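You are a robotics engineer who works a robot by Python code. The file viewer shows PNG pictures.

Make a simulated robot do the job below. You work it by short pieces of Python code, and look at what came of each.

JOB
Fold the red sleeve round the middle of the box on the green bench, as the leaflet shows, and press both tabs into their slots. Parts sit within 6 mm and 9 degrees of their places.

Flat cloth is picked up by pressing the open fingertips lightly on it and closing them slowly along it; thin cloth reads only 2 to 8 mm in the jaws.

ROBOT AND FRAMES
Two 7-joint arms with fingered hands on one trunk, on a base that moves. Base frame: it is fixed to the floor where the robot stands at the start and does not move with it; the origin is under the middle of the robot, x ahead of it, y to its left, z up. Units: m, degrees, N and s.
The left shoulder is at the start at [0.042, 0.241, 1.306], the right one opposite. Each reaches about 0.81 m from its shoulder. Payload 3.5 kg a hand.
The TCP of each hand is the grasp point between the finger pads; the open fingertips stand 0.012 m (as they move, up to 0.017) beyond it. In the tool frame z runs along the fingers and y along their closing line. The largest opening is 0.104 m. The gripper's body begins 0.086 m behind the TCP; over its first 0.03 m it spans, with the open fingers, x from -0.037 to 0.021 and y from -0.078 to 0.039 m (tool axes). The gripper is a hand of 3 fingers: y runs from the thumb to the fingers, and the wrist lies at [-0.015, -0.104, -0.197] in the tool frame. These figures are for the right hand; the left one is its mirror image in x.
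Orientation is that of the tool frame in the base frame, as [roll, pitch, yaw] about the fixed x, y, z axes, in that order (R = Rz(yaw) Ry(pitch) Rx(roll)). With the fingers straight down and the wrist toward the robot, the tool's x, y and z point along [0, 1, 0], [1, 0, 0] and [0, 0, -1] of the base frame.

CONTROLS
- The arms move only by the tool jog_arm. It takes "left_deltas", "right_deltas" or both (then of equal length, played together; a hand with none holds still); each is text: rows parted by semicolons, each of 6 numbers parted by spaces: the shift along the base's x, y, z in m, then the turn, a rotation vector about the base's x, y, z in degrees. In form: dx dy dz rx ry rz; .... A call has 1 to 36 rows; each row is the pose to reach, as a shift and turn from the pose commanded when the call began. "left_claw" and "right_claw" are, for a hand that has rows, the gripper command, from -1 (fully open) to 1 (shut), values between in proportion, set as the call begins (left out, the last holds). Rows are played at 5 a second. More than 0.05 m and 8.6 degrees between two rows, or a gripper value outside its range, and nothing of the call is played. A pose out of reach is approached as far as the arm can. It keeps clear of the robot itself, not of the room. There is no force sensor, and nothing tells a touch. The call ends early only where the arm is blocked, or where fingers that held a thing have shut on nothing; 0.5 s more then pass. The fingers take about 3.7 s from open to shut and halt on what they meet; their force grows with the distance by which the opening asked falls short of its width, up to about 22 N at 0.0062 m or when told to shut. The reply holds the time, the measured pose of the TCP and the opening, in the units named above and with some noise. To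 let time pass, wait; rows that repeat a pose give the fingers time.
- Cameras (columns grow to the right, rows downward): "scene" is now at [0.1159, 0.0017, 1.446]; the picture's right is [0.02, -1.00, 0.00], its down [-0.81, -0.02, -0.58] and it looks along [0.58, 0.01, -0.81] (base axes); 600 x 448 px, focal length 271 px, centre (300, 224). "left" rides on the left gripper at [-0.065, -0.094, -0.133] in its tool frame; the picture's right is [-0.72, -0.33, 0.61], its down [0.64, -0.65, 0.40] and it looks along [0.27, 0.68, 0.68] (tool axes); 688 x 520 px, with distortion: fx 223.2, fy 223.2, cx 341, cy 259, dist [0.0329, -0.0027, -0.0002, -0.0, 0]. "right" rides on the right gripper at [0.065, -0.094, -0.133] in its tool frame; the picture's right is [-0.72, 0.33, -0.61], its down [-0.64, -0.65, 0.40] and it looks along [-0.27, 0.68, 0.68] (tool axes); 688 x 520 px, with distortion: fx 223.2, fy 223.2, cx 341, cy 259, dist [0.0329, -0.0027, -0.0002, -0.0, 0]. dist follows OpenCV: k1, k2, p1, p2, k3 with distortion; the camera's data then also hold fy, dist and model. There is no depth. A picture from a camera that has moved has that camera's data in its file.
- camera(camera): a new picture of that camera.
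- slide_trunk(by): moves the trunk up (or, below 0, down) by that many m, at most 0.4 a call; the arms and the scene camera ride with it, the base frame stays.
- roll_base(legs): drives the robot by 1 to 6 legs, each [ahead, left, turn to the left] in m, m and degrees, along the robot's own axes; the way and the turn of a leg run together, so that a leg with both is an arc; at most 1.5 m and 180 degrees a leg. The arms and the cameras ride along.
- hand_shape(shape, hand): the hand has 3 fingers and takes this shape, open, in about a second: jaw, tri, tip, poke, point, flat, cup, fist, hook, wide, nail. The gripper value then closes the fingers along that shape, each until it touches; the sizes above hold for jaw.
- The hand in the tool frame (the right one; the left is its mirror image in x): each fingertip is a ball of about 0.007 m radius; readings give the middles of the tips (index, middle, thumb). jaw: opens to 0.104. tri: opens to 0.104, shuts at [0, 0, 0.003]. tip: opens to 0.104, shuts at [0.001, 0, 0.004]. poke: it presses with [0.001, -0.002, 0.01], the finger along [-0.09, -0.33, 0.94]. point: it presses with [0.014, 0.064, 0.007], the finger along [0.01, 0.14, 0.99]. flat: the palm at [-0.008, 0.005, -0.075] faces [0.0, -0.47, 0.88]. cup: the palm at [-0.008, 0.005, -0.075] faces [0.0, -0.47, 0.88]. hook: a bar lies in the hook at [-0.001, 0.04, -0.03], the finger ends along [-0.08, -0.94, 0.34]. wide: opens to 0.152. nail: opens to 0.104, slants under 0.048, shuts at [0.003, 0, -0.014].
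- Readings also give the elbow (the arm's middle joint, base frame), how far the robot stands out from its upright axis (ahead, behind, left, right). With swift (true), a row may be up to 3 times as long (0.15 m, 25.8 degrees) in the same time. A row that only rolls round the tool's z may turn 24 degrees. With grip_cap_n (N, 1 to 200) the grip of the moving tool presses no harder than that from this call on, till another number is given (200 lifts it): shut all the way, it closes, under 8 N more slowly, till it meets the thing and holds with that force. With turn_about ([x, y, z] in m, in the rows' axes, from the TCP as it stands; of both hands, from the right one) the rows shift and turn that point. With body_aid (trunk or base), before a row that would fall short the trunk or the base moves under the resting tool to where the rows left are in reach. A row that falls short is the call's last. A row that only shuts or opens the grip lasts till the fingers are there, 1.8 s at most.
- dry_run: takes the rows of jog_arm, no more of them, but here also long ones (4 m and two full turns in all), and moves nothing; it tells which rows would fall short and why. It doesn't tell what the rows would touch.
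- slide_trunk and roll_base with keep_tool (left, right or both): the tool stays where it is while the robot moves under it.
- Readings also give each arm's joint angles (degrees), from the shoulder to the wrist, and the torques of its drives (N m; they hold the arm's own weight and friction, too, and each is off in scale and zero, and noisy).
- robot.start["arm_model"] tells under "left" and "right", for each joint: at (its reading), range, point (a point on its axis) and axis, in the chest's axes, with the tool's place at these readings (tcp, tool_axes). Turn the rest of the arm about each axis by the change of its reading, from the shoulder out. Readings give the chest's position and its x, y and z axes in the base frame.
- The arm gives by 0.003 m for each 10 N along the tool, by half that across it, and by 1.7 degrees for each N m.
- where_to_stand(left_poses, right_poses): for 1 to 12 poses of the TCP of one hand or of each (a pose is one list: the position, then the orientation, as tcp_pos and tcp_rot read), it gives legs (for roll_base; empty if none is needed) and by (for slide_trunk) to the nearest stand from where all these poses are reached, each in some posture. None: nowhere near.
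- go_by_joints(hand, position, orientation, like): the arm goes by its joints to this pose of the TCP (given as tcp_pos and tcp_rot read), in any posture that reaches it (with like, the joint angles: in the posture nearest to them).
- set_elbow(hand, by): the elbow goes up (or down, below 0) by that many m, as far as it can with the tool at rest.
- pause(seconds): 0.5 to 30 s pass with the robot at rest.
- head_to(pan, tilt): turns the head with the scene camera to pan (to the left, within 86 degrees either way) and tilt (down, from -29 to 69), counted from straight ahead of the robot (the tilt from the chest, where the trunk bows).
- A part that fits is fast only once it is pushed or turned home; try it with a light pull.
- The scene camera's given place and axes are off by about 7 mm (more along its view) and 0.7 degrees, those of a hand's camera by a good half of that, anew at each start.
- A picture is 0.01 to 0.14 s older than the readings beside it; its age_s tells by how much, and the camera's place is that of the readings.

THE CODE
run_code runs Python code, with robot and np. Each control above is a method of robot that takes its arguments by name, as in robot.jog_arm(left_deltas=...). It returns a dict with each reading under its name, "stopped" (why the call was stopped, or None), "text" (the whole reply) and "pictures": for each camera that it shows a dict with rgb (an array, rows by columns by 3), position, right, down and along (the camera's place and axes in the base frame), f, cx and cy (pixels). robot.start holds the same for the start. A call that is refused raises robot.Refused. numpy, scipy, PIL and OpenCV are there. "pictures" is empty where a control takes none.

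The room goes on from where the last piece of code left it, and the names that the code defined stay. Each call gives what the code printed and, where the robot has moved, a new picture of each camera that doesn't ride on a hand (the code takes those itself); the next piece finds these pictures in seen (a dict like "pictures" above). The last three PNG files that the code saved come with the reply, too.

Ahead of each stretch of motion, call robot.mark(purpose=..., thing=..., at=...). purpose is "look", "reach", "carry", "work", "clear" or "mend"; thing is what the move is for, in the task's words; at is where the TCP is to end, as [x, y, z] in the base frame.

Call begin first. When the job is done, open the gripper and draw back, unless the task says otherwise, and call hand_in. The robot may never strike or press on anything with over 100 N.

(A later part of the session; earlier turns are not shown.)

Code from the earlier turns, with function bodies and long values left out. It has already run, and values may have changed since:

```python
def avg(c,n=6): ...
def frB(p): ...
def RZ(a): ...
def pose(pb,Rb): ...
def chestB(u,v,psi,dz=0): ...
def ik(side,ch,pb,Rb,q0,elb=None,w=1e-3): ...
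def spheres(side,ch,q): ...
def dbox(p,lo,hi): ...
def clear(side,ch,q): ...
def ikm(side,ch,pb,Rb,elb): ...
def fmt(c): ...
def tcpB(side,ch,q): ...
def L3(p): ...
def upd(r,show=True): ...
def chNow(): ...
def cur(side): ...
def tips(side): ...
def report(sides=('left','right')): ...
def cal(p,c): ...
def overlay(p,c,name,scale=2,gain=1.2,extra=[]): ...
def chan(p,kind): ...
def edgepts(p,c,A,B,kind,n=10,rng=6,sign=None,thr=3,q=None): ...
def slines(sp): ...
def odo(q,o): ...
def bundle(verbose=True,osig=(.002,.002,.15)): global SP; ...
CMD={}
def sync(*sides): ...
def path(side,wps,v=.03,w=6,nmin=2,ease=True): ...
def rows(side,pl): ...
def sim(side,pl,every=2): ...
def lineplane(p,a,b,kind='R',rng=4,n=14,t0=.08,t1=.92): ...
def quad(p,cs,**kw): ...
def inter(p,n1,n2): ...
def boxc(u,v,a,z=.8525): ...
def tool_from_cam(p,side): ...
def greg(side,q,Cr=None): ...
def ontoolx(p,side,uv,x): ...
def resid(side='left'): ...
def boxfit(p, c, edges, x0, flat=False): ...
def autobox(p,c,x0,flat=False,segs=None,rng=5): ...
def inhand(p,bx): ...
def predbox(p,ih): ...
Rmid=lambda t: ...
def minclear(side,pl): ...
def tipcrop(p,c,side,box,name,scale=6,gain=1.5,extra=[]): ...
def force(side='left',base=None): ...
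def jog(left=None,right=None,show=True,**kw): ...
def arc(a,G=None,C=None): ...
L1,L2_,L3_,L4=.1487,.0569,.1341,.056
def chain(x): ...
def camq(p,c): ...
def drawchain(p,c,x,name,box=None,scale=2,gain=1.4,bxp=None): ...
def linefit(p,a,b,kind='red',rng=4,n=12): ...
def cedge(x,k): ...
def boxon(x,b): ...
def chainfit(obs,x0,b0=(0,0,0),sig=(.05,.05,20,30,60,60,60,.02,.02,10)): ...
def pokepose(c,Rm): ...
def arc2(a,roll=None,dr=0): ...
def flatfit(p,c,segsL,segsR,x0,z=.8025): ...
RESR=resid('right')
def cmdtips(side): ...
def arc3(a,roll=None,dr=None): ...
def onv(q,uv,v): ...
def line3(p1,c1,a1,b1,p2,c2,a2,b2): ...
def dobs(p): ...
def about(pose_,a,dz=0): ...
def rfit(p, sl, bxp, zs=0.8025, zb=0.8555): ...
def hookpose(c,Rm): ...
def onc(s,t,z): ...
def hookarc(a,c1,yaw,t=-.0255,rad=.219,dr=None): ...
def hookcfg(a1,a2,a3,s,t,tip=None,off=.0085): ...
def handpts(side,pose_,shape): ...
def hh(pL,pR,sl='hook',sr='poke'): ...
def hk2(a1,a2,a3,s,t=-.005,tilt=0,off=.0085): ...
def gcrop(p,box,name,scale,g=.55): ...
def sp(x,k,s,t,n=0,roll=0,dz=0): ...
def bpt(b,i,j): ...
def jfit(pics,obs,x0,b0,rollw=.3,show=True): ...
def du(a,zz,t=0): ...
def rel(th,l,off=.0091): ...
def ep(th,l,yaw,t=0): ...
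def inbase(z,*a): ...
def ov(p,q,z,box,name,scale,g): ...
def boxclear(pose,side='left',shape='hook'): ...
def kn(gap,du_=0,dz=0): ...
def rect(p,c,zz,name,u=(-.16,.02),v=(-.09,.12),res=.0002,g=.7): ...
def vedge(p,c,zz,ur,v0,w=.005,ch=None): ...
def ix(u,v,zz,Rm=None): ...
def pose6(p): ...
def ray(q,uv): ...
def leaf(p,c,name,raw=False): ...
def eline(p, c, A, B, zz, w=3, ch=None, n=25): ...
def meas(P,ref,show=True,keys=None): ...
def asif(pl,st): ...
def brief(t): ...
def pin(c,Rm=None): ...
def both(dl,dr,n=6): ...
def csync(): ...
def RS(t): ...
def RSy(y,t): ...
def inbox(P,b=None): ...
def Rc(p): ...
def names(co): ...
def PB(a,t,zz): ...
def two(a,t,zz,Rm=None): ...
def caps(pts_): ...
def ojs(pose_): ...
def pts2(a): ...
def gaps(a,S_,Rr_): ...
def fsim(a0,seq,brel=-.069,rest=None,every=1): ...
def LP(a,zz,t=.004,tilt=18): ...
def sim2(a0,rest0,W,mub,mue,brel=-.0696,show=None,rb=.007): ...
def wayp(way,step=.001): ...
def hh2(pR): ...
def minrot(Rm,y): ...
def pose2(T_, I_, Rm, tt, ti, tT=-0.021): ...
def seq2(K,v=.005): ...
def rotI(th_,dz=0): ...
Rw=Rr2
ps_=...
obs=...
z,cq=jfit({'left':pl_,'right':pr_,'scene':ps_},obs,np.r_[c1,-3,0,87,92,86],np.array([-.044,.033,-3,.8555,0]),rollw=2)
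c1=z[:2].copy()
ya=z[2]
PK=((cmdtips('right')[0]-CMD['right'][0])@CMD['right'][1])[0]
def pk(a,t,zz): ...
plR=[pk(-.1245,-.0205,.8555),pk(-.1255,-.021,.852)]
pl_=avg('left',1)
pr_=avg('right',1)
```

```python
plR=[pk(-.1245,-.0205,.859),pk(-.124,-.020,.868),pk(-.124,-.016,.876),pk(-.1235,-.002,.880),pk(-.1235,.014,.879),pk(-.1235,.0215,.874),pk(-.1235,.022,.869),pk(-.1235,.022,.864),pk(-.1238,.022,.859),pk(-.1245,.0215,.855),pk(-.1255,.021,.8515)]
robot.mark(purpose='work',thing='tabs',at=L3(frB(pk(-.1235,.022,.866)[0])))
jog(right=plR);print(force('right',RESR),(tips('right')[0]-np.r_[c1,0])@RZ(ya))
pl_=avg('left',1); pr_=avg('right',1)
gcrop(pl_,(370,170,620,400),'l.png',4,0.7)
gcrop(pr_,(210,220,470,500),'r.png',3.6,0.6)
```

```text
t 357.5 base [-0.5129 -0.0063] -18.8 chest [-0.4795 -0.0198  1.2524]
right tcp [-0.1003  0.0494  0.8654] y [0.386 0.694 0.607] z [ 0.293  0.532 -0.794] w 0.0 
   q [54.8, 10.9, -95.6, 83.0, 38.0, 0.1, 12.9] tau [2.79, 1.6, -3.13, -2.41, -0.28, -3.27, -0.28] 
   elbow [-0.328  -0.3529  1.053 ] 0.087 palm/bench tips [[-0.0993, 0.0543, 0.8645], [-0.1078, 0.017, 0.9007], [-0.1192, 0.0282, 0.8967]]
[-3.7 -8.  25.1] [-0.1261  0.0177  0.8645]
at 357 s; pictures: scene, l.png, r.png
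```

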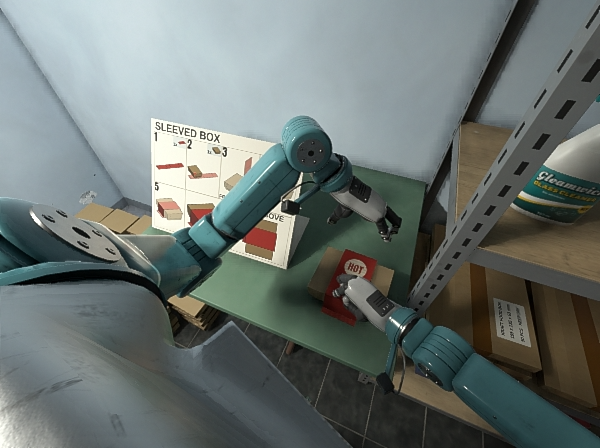

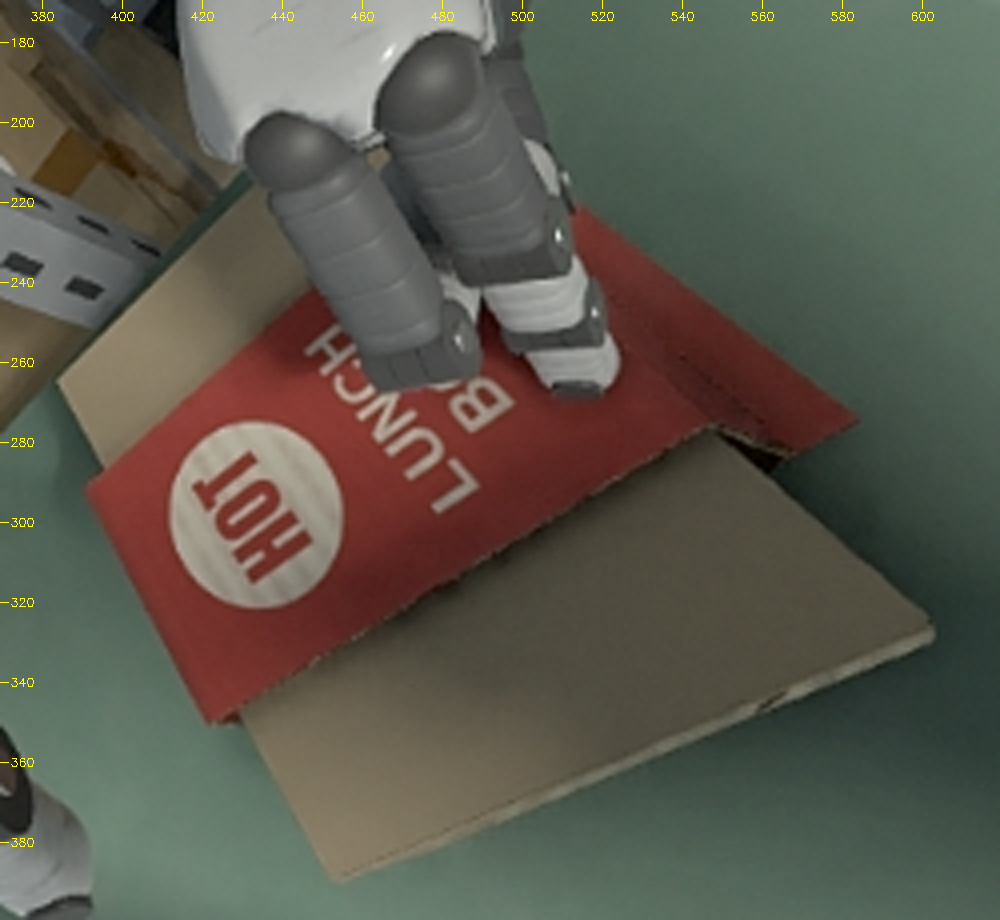

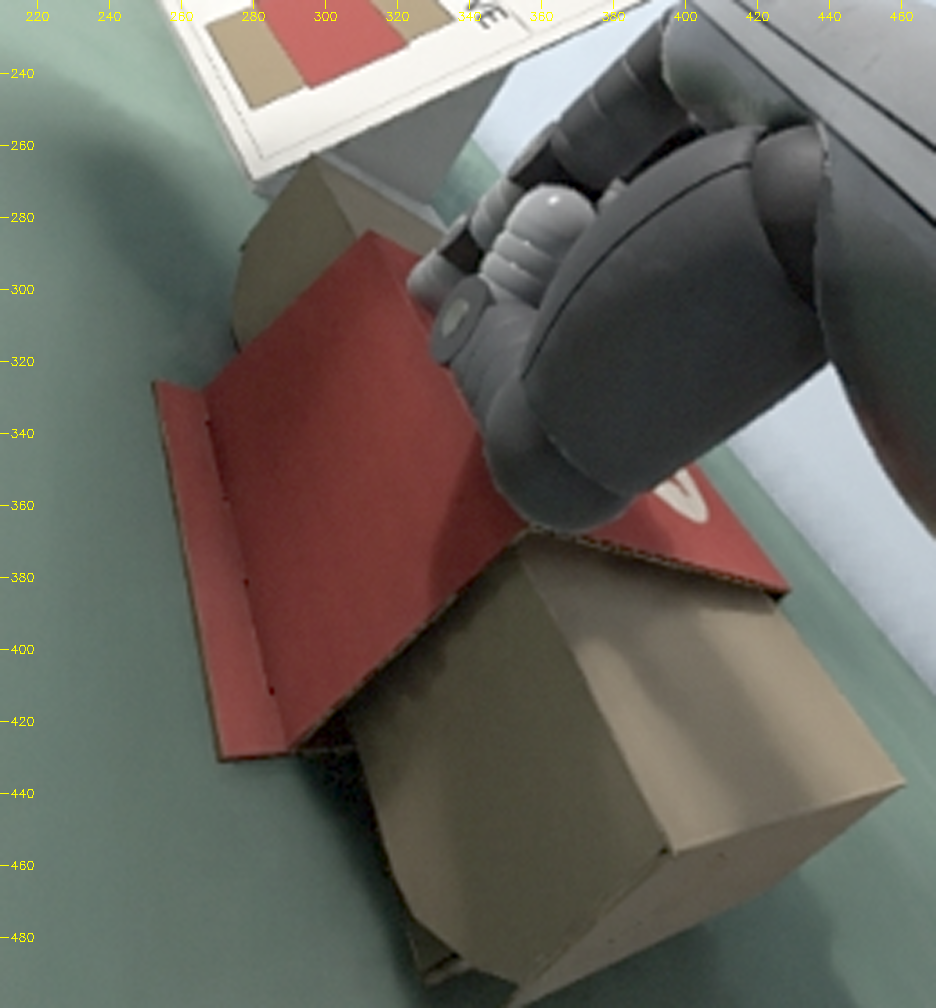

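```python
plR=[pk(-.1245,.0215,.859),pk(-.124,.021,.868),pk(-.125,.020,.880)]
sv=CMD['right'];CMD['right']=plR[-1]
plR+=path('right',[pk(-.14,.012,.91),pk(-.195,-.02,.955)],v=.022,w=5);CMD['right']=sv
t_=robot.dry_run(right_deltas=rows('right',plR))['text'];print(t_,minclear('right',plR),min(hh(CMD['left'],b,'jaw','poke') for b in plR))
if 'every row' in t_ and minclear('right',plR)[0]>.03:
    robot.mark(purpose='clear',thing='red sleeve',at=L3(frB(plR[-1][0])))
    r=jog(right=plR,right_claw=-1)
    if not r['stopped']: upd(robot.hand_shape(shape='jaw',hand='right'))
    pl_=avg('left',4); pr_=avg('right',4); ps_=avg('scene',4)
    gcrop(pl_,(370,170,620,400),'l.png',4,0.7)
    gcrop(pr_,(170,250,400,480),'r.png',4.4,0.6)
    gcrop(ps_,(295,230,415,340),'s.png',8,0.8)
```

```text
every row is in reach
right fingertips at the last pose, as now bent (base frame): [[0.399, -0.133, 0.954], [0.404, -0.171, 0.991], [0.39, -0.164, 0.987]] (np.float64(0.083), 'palm', 'bench') 0.075
t 360.8 base [-0.5129 -0.0063] -18.8 chest [-0.4775 -0.0178  1.2517]
right tcp [-0.1721  0.0125  0.9557] y [0.395 0.706 0.588] z [ 0.283  0.515 -0.809] w 0.0 
   q [49.1, 26.4, -82.6, 117.3, 31.3, -23.1, 16.4] tau [7.74, -0.73, 5.34, 4.12, -0.09, 0.8, 0.09] 
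   elbow [-0.3814 -0.4175  1.0473] 0.155 palm/post tips [[-0.175, 0.0144, 0.9521], [-0.1792, -0.0192, 0.9917], [-0.1907, -0.0081, 0.9876]]
t 361.7 base [-0.5129 -0.0063] -18.8 chest [-0.4775 -0.0178  1.2517]
left tcp [-0.0042  0.0498  0.9846] y [ 0.061 -0.998  0.   ] z [ 0.275  0.017 -0.961] w 0.1028 
   q [26.1, 28.8, -7.7, 119.9, 54.1, -93.2, -40.9] tau [9.57, 4.07, 2.83, 3.47, 0.17, 0.59, 0.0] 
   elbow [-0.2214  0.2998  1.0146] 0.106 palm/post tips [[-0.0057, -0.0079, 0.9797], [0.0105, -0.0089, 0.9835], [-0.0079, 0.11, 0.983]]
right tcp [-0.1722  0.0126  0.9557] y [0.395 0.706 0.588] z [ 0.283  0.515 -0.809] w 0.0983 
   q [49.1, 26.4, -82.6, 117.3, 31.3, -23.1, 16.4] tau [8.24, -1.12, 5.17, 3.94, -0.04, 0.88, 0.08] 
   elbow [-0.3809 -0.4186  1.0456] 0.155 palm/post tips [[-0.1537, 0.0547, 0.9825], [-0.139, 0.05, 0.9842], [-0.1936, -0.026, 0.92]]
at 362 s; pictures: scene, l.png, r.png, s.png
```

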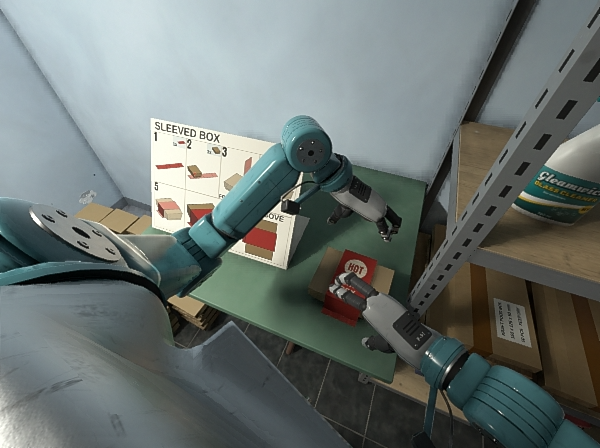

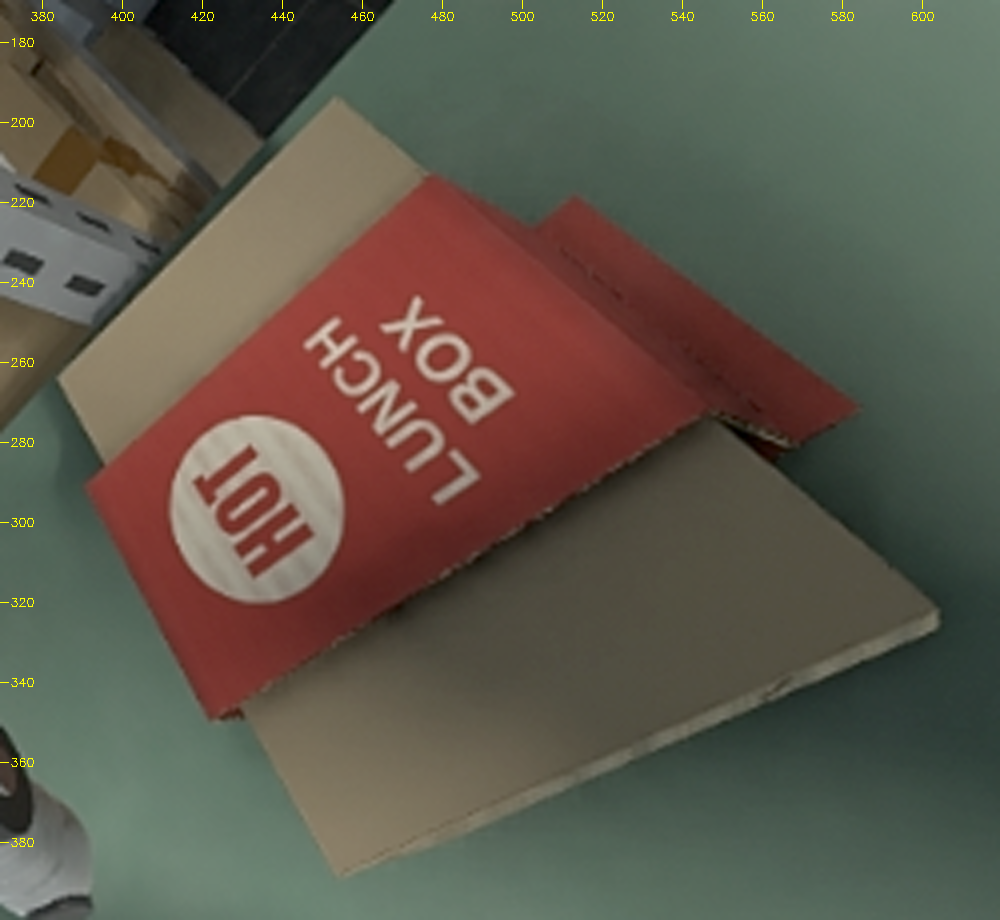

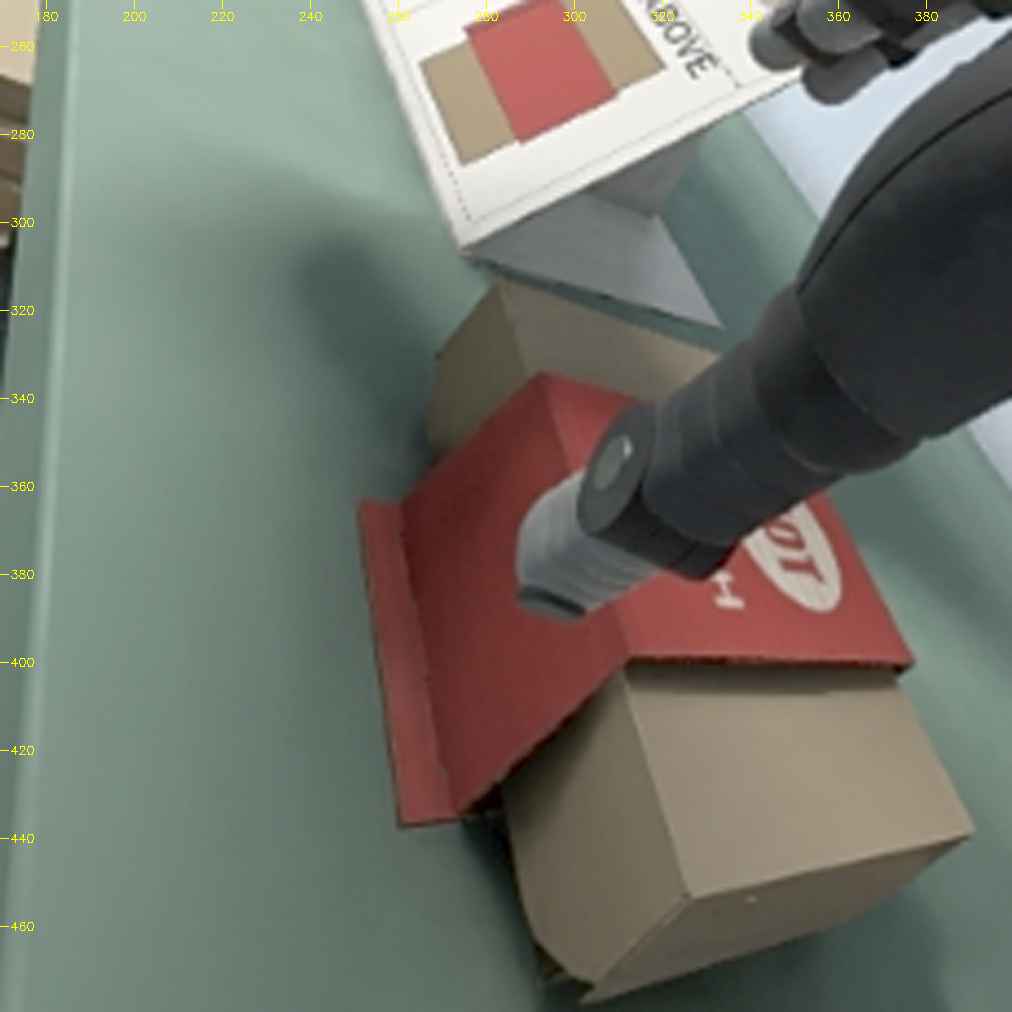

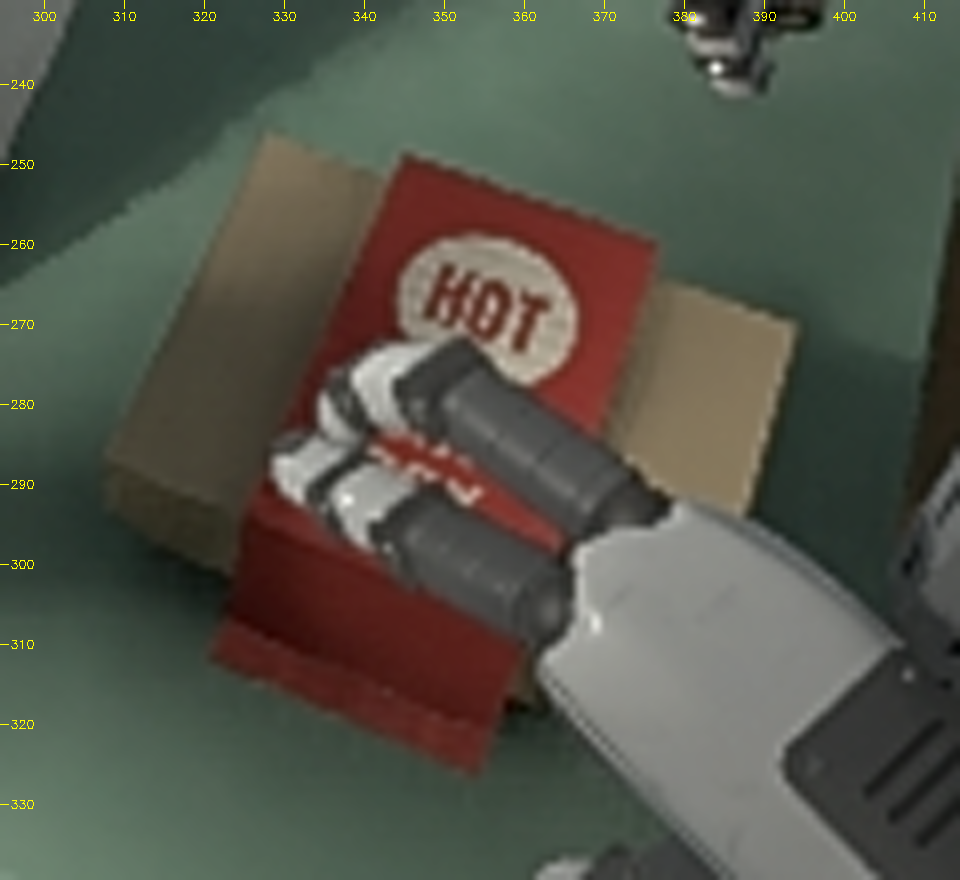

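```python
obs=[('left',('b',-1,1),(604,321.3)),('left',('b',1,1),(454.3,388.3)),('left',('b',1,-1),(383.3,263.5)),('left',('b',-1,-1),(453.3,193.3)),('left',(3,0,.04),(547,272.7)),('left',(3,0,-.04),(477.5,213)),('left',(3,L4,.04),(567,280.3)),('left',(0,0,.04),(585,271.3)),('left',(0,0,-.04),(513.3,218)),('left',(2,0,.04),(422.5,349.3)),('left',(2,0,-.04),(391.3,291.5)),
('right',(0,0,.04),(251.3,363.5)),('right',(0,0,-.04),(260.3,437.5)),('right',('b',-1,-1),(326.7,453.7)),('right',('b',1,-1),(390.8,439)),('right',('b',-1,1),(283.3,312.7)),('right',(3,0,.04),(292.7,334.5)),('right',(3,0,-.04),(312.3,400)),('right',(2,0,-.04),(377,400.5)),('right',(3,L4,-.04),(273.5,435.5)),('right',(3,L4,.04),(260.3,364)),
('scene',('b',-1,1),(307.5,286)),('scene',('b',1,1),(327.5,246)),('scene',('b',1,-1),(394.3,270.3)),('scene',(0,0,.04),(320.5,311.3)),('scene',(0,0,-.04),(354.3,326.7)),('scene',(2,0,.04),(345,248.7)),('scene',(2,0,-.04),(376.8,260.2))]
z,cq=jfit({'left':pl_,'right':pr_,'scene':ps_},obs,np.r_[c1,-2,0,87,92,86],np.array([-.044,.033,-2,.8555,0]),rollw=2)
print('c3',inbase(z,3,0,0)-[L1,0,0],'end',inbase(z,3,L4,0)-[L1,0,0])
gcrop(ps_,(140,105,320,280),'s.png',5,0.9)
```

```text
sleeve [ 0.0247  0.0321 -1.6817  0.2325 87.3164 92.5594 86.7927  0.1395] total 266.7 box [-0.0436  0.0335 -1.8522  0.8555  0.0744] cams [ 0.0003 -0.0005 -0.0006  0.2124  0.0797  0.0019  0.0001  0.0006  0.001  -0.0265 -0.2193  0.0807 -0.0004 -0.0001  0.0002 -0.111  -0.0005  0.0679]
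res [[0.1, 0.0], [-0.5, 0.4], [0.5, 0.4], [0.1, -0.2], [-0.3, -0.5], [0.2, 0.7], [0.2, 0.1], [-0.3, -0.3], [0.2, -0.0], [0.2, 0.1], [0.1, -0.5], [-0.6, -0.1], [0.6, -0.2], [0.3, 0.1], [0.4, 0.3], [-0.7, -0.2], [-0.9, 0.6], [0.4, -0.5], [-0.0, 0.5], [-0.3, -0.5], [0.5, 0.0], [-0.4, 0.6], [0.3, -0.3], [0.1, -0.2], [-0.0, 0.4], [-0.2, -0.1], [0.1, -0.3], [0.3, -0.2]]
box rel (ideal -0.0676,0) [-0.0683 -0.0006] c3 [-0.1069  0.0359  0.8588] end [-0.11    0.0361  0.8029] slot [-0.1105  0.0361  0.8017]
c3 [-0.1314 -0.      0.0571] end [-0.1347 -0.      0.0012]
at 362 s; pictures: s.png
```

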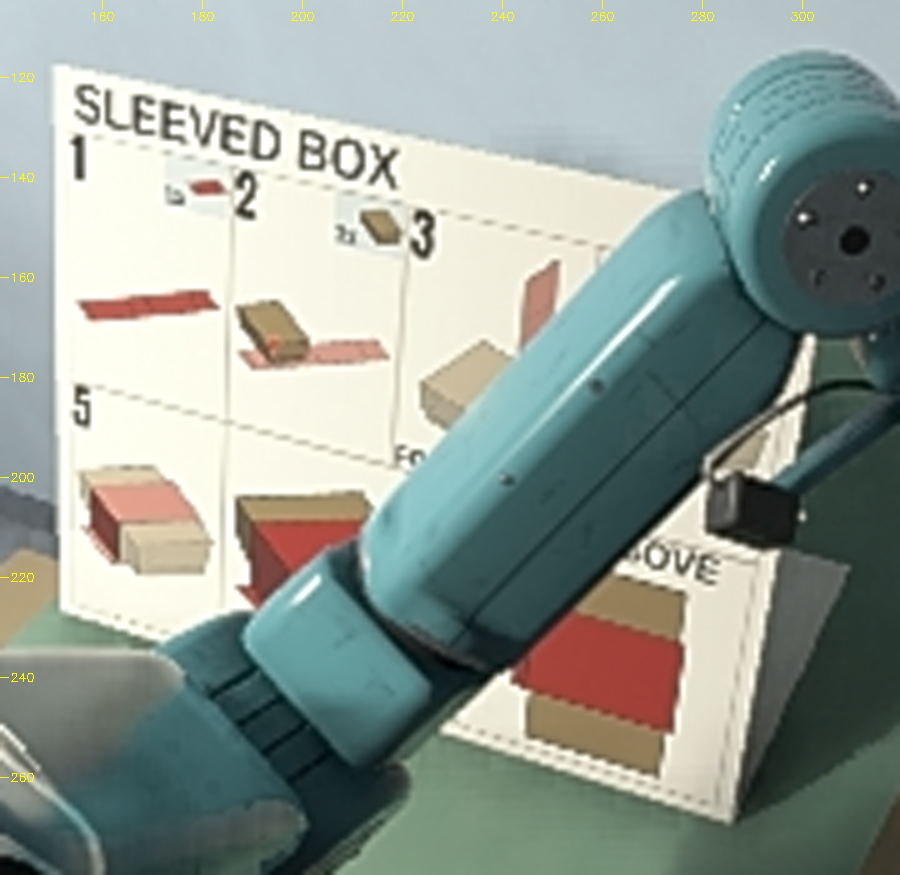

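Request:
hand_in()

```text
Handed in.
```

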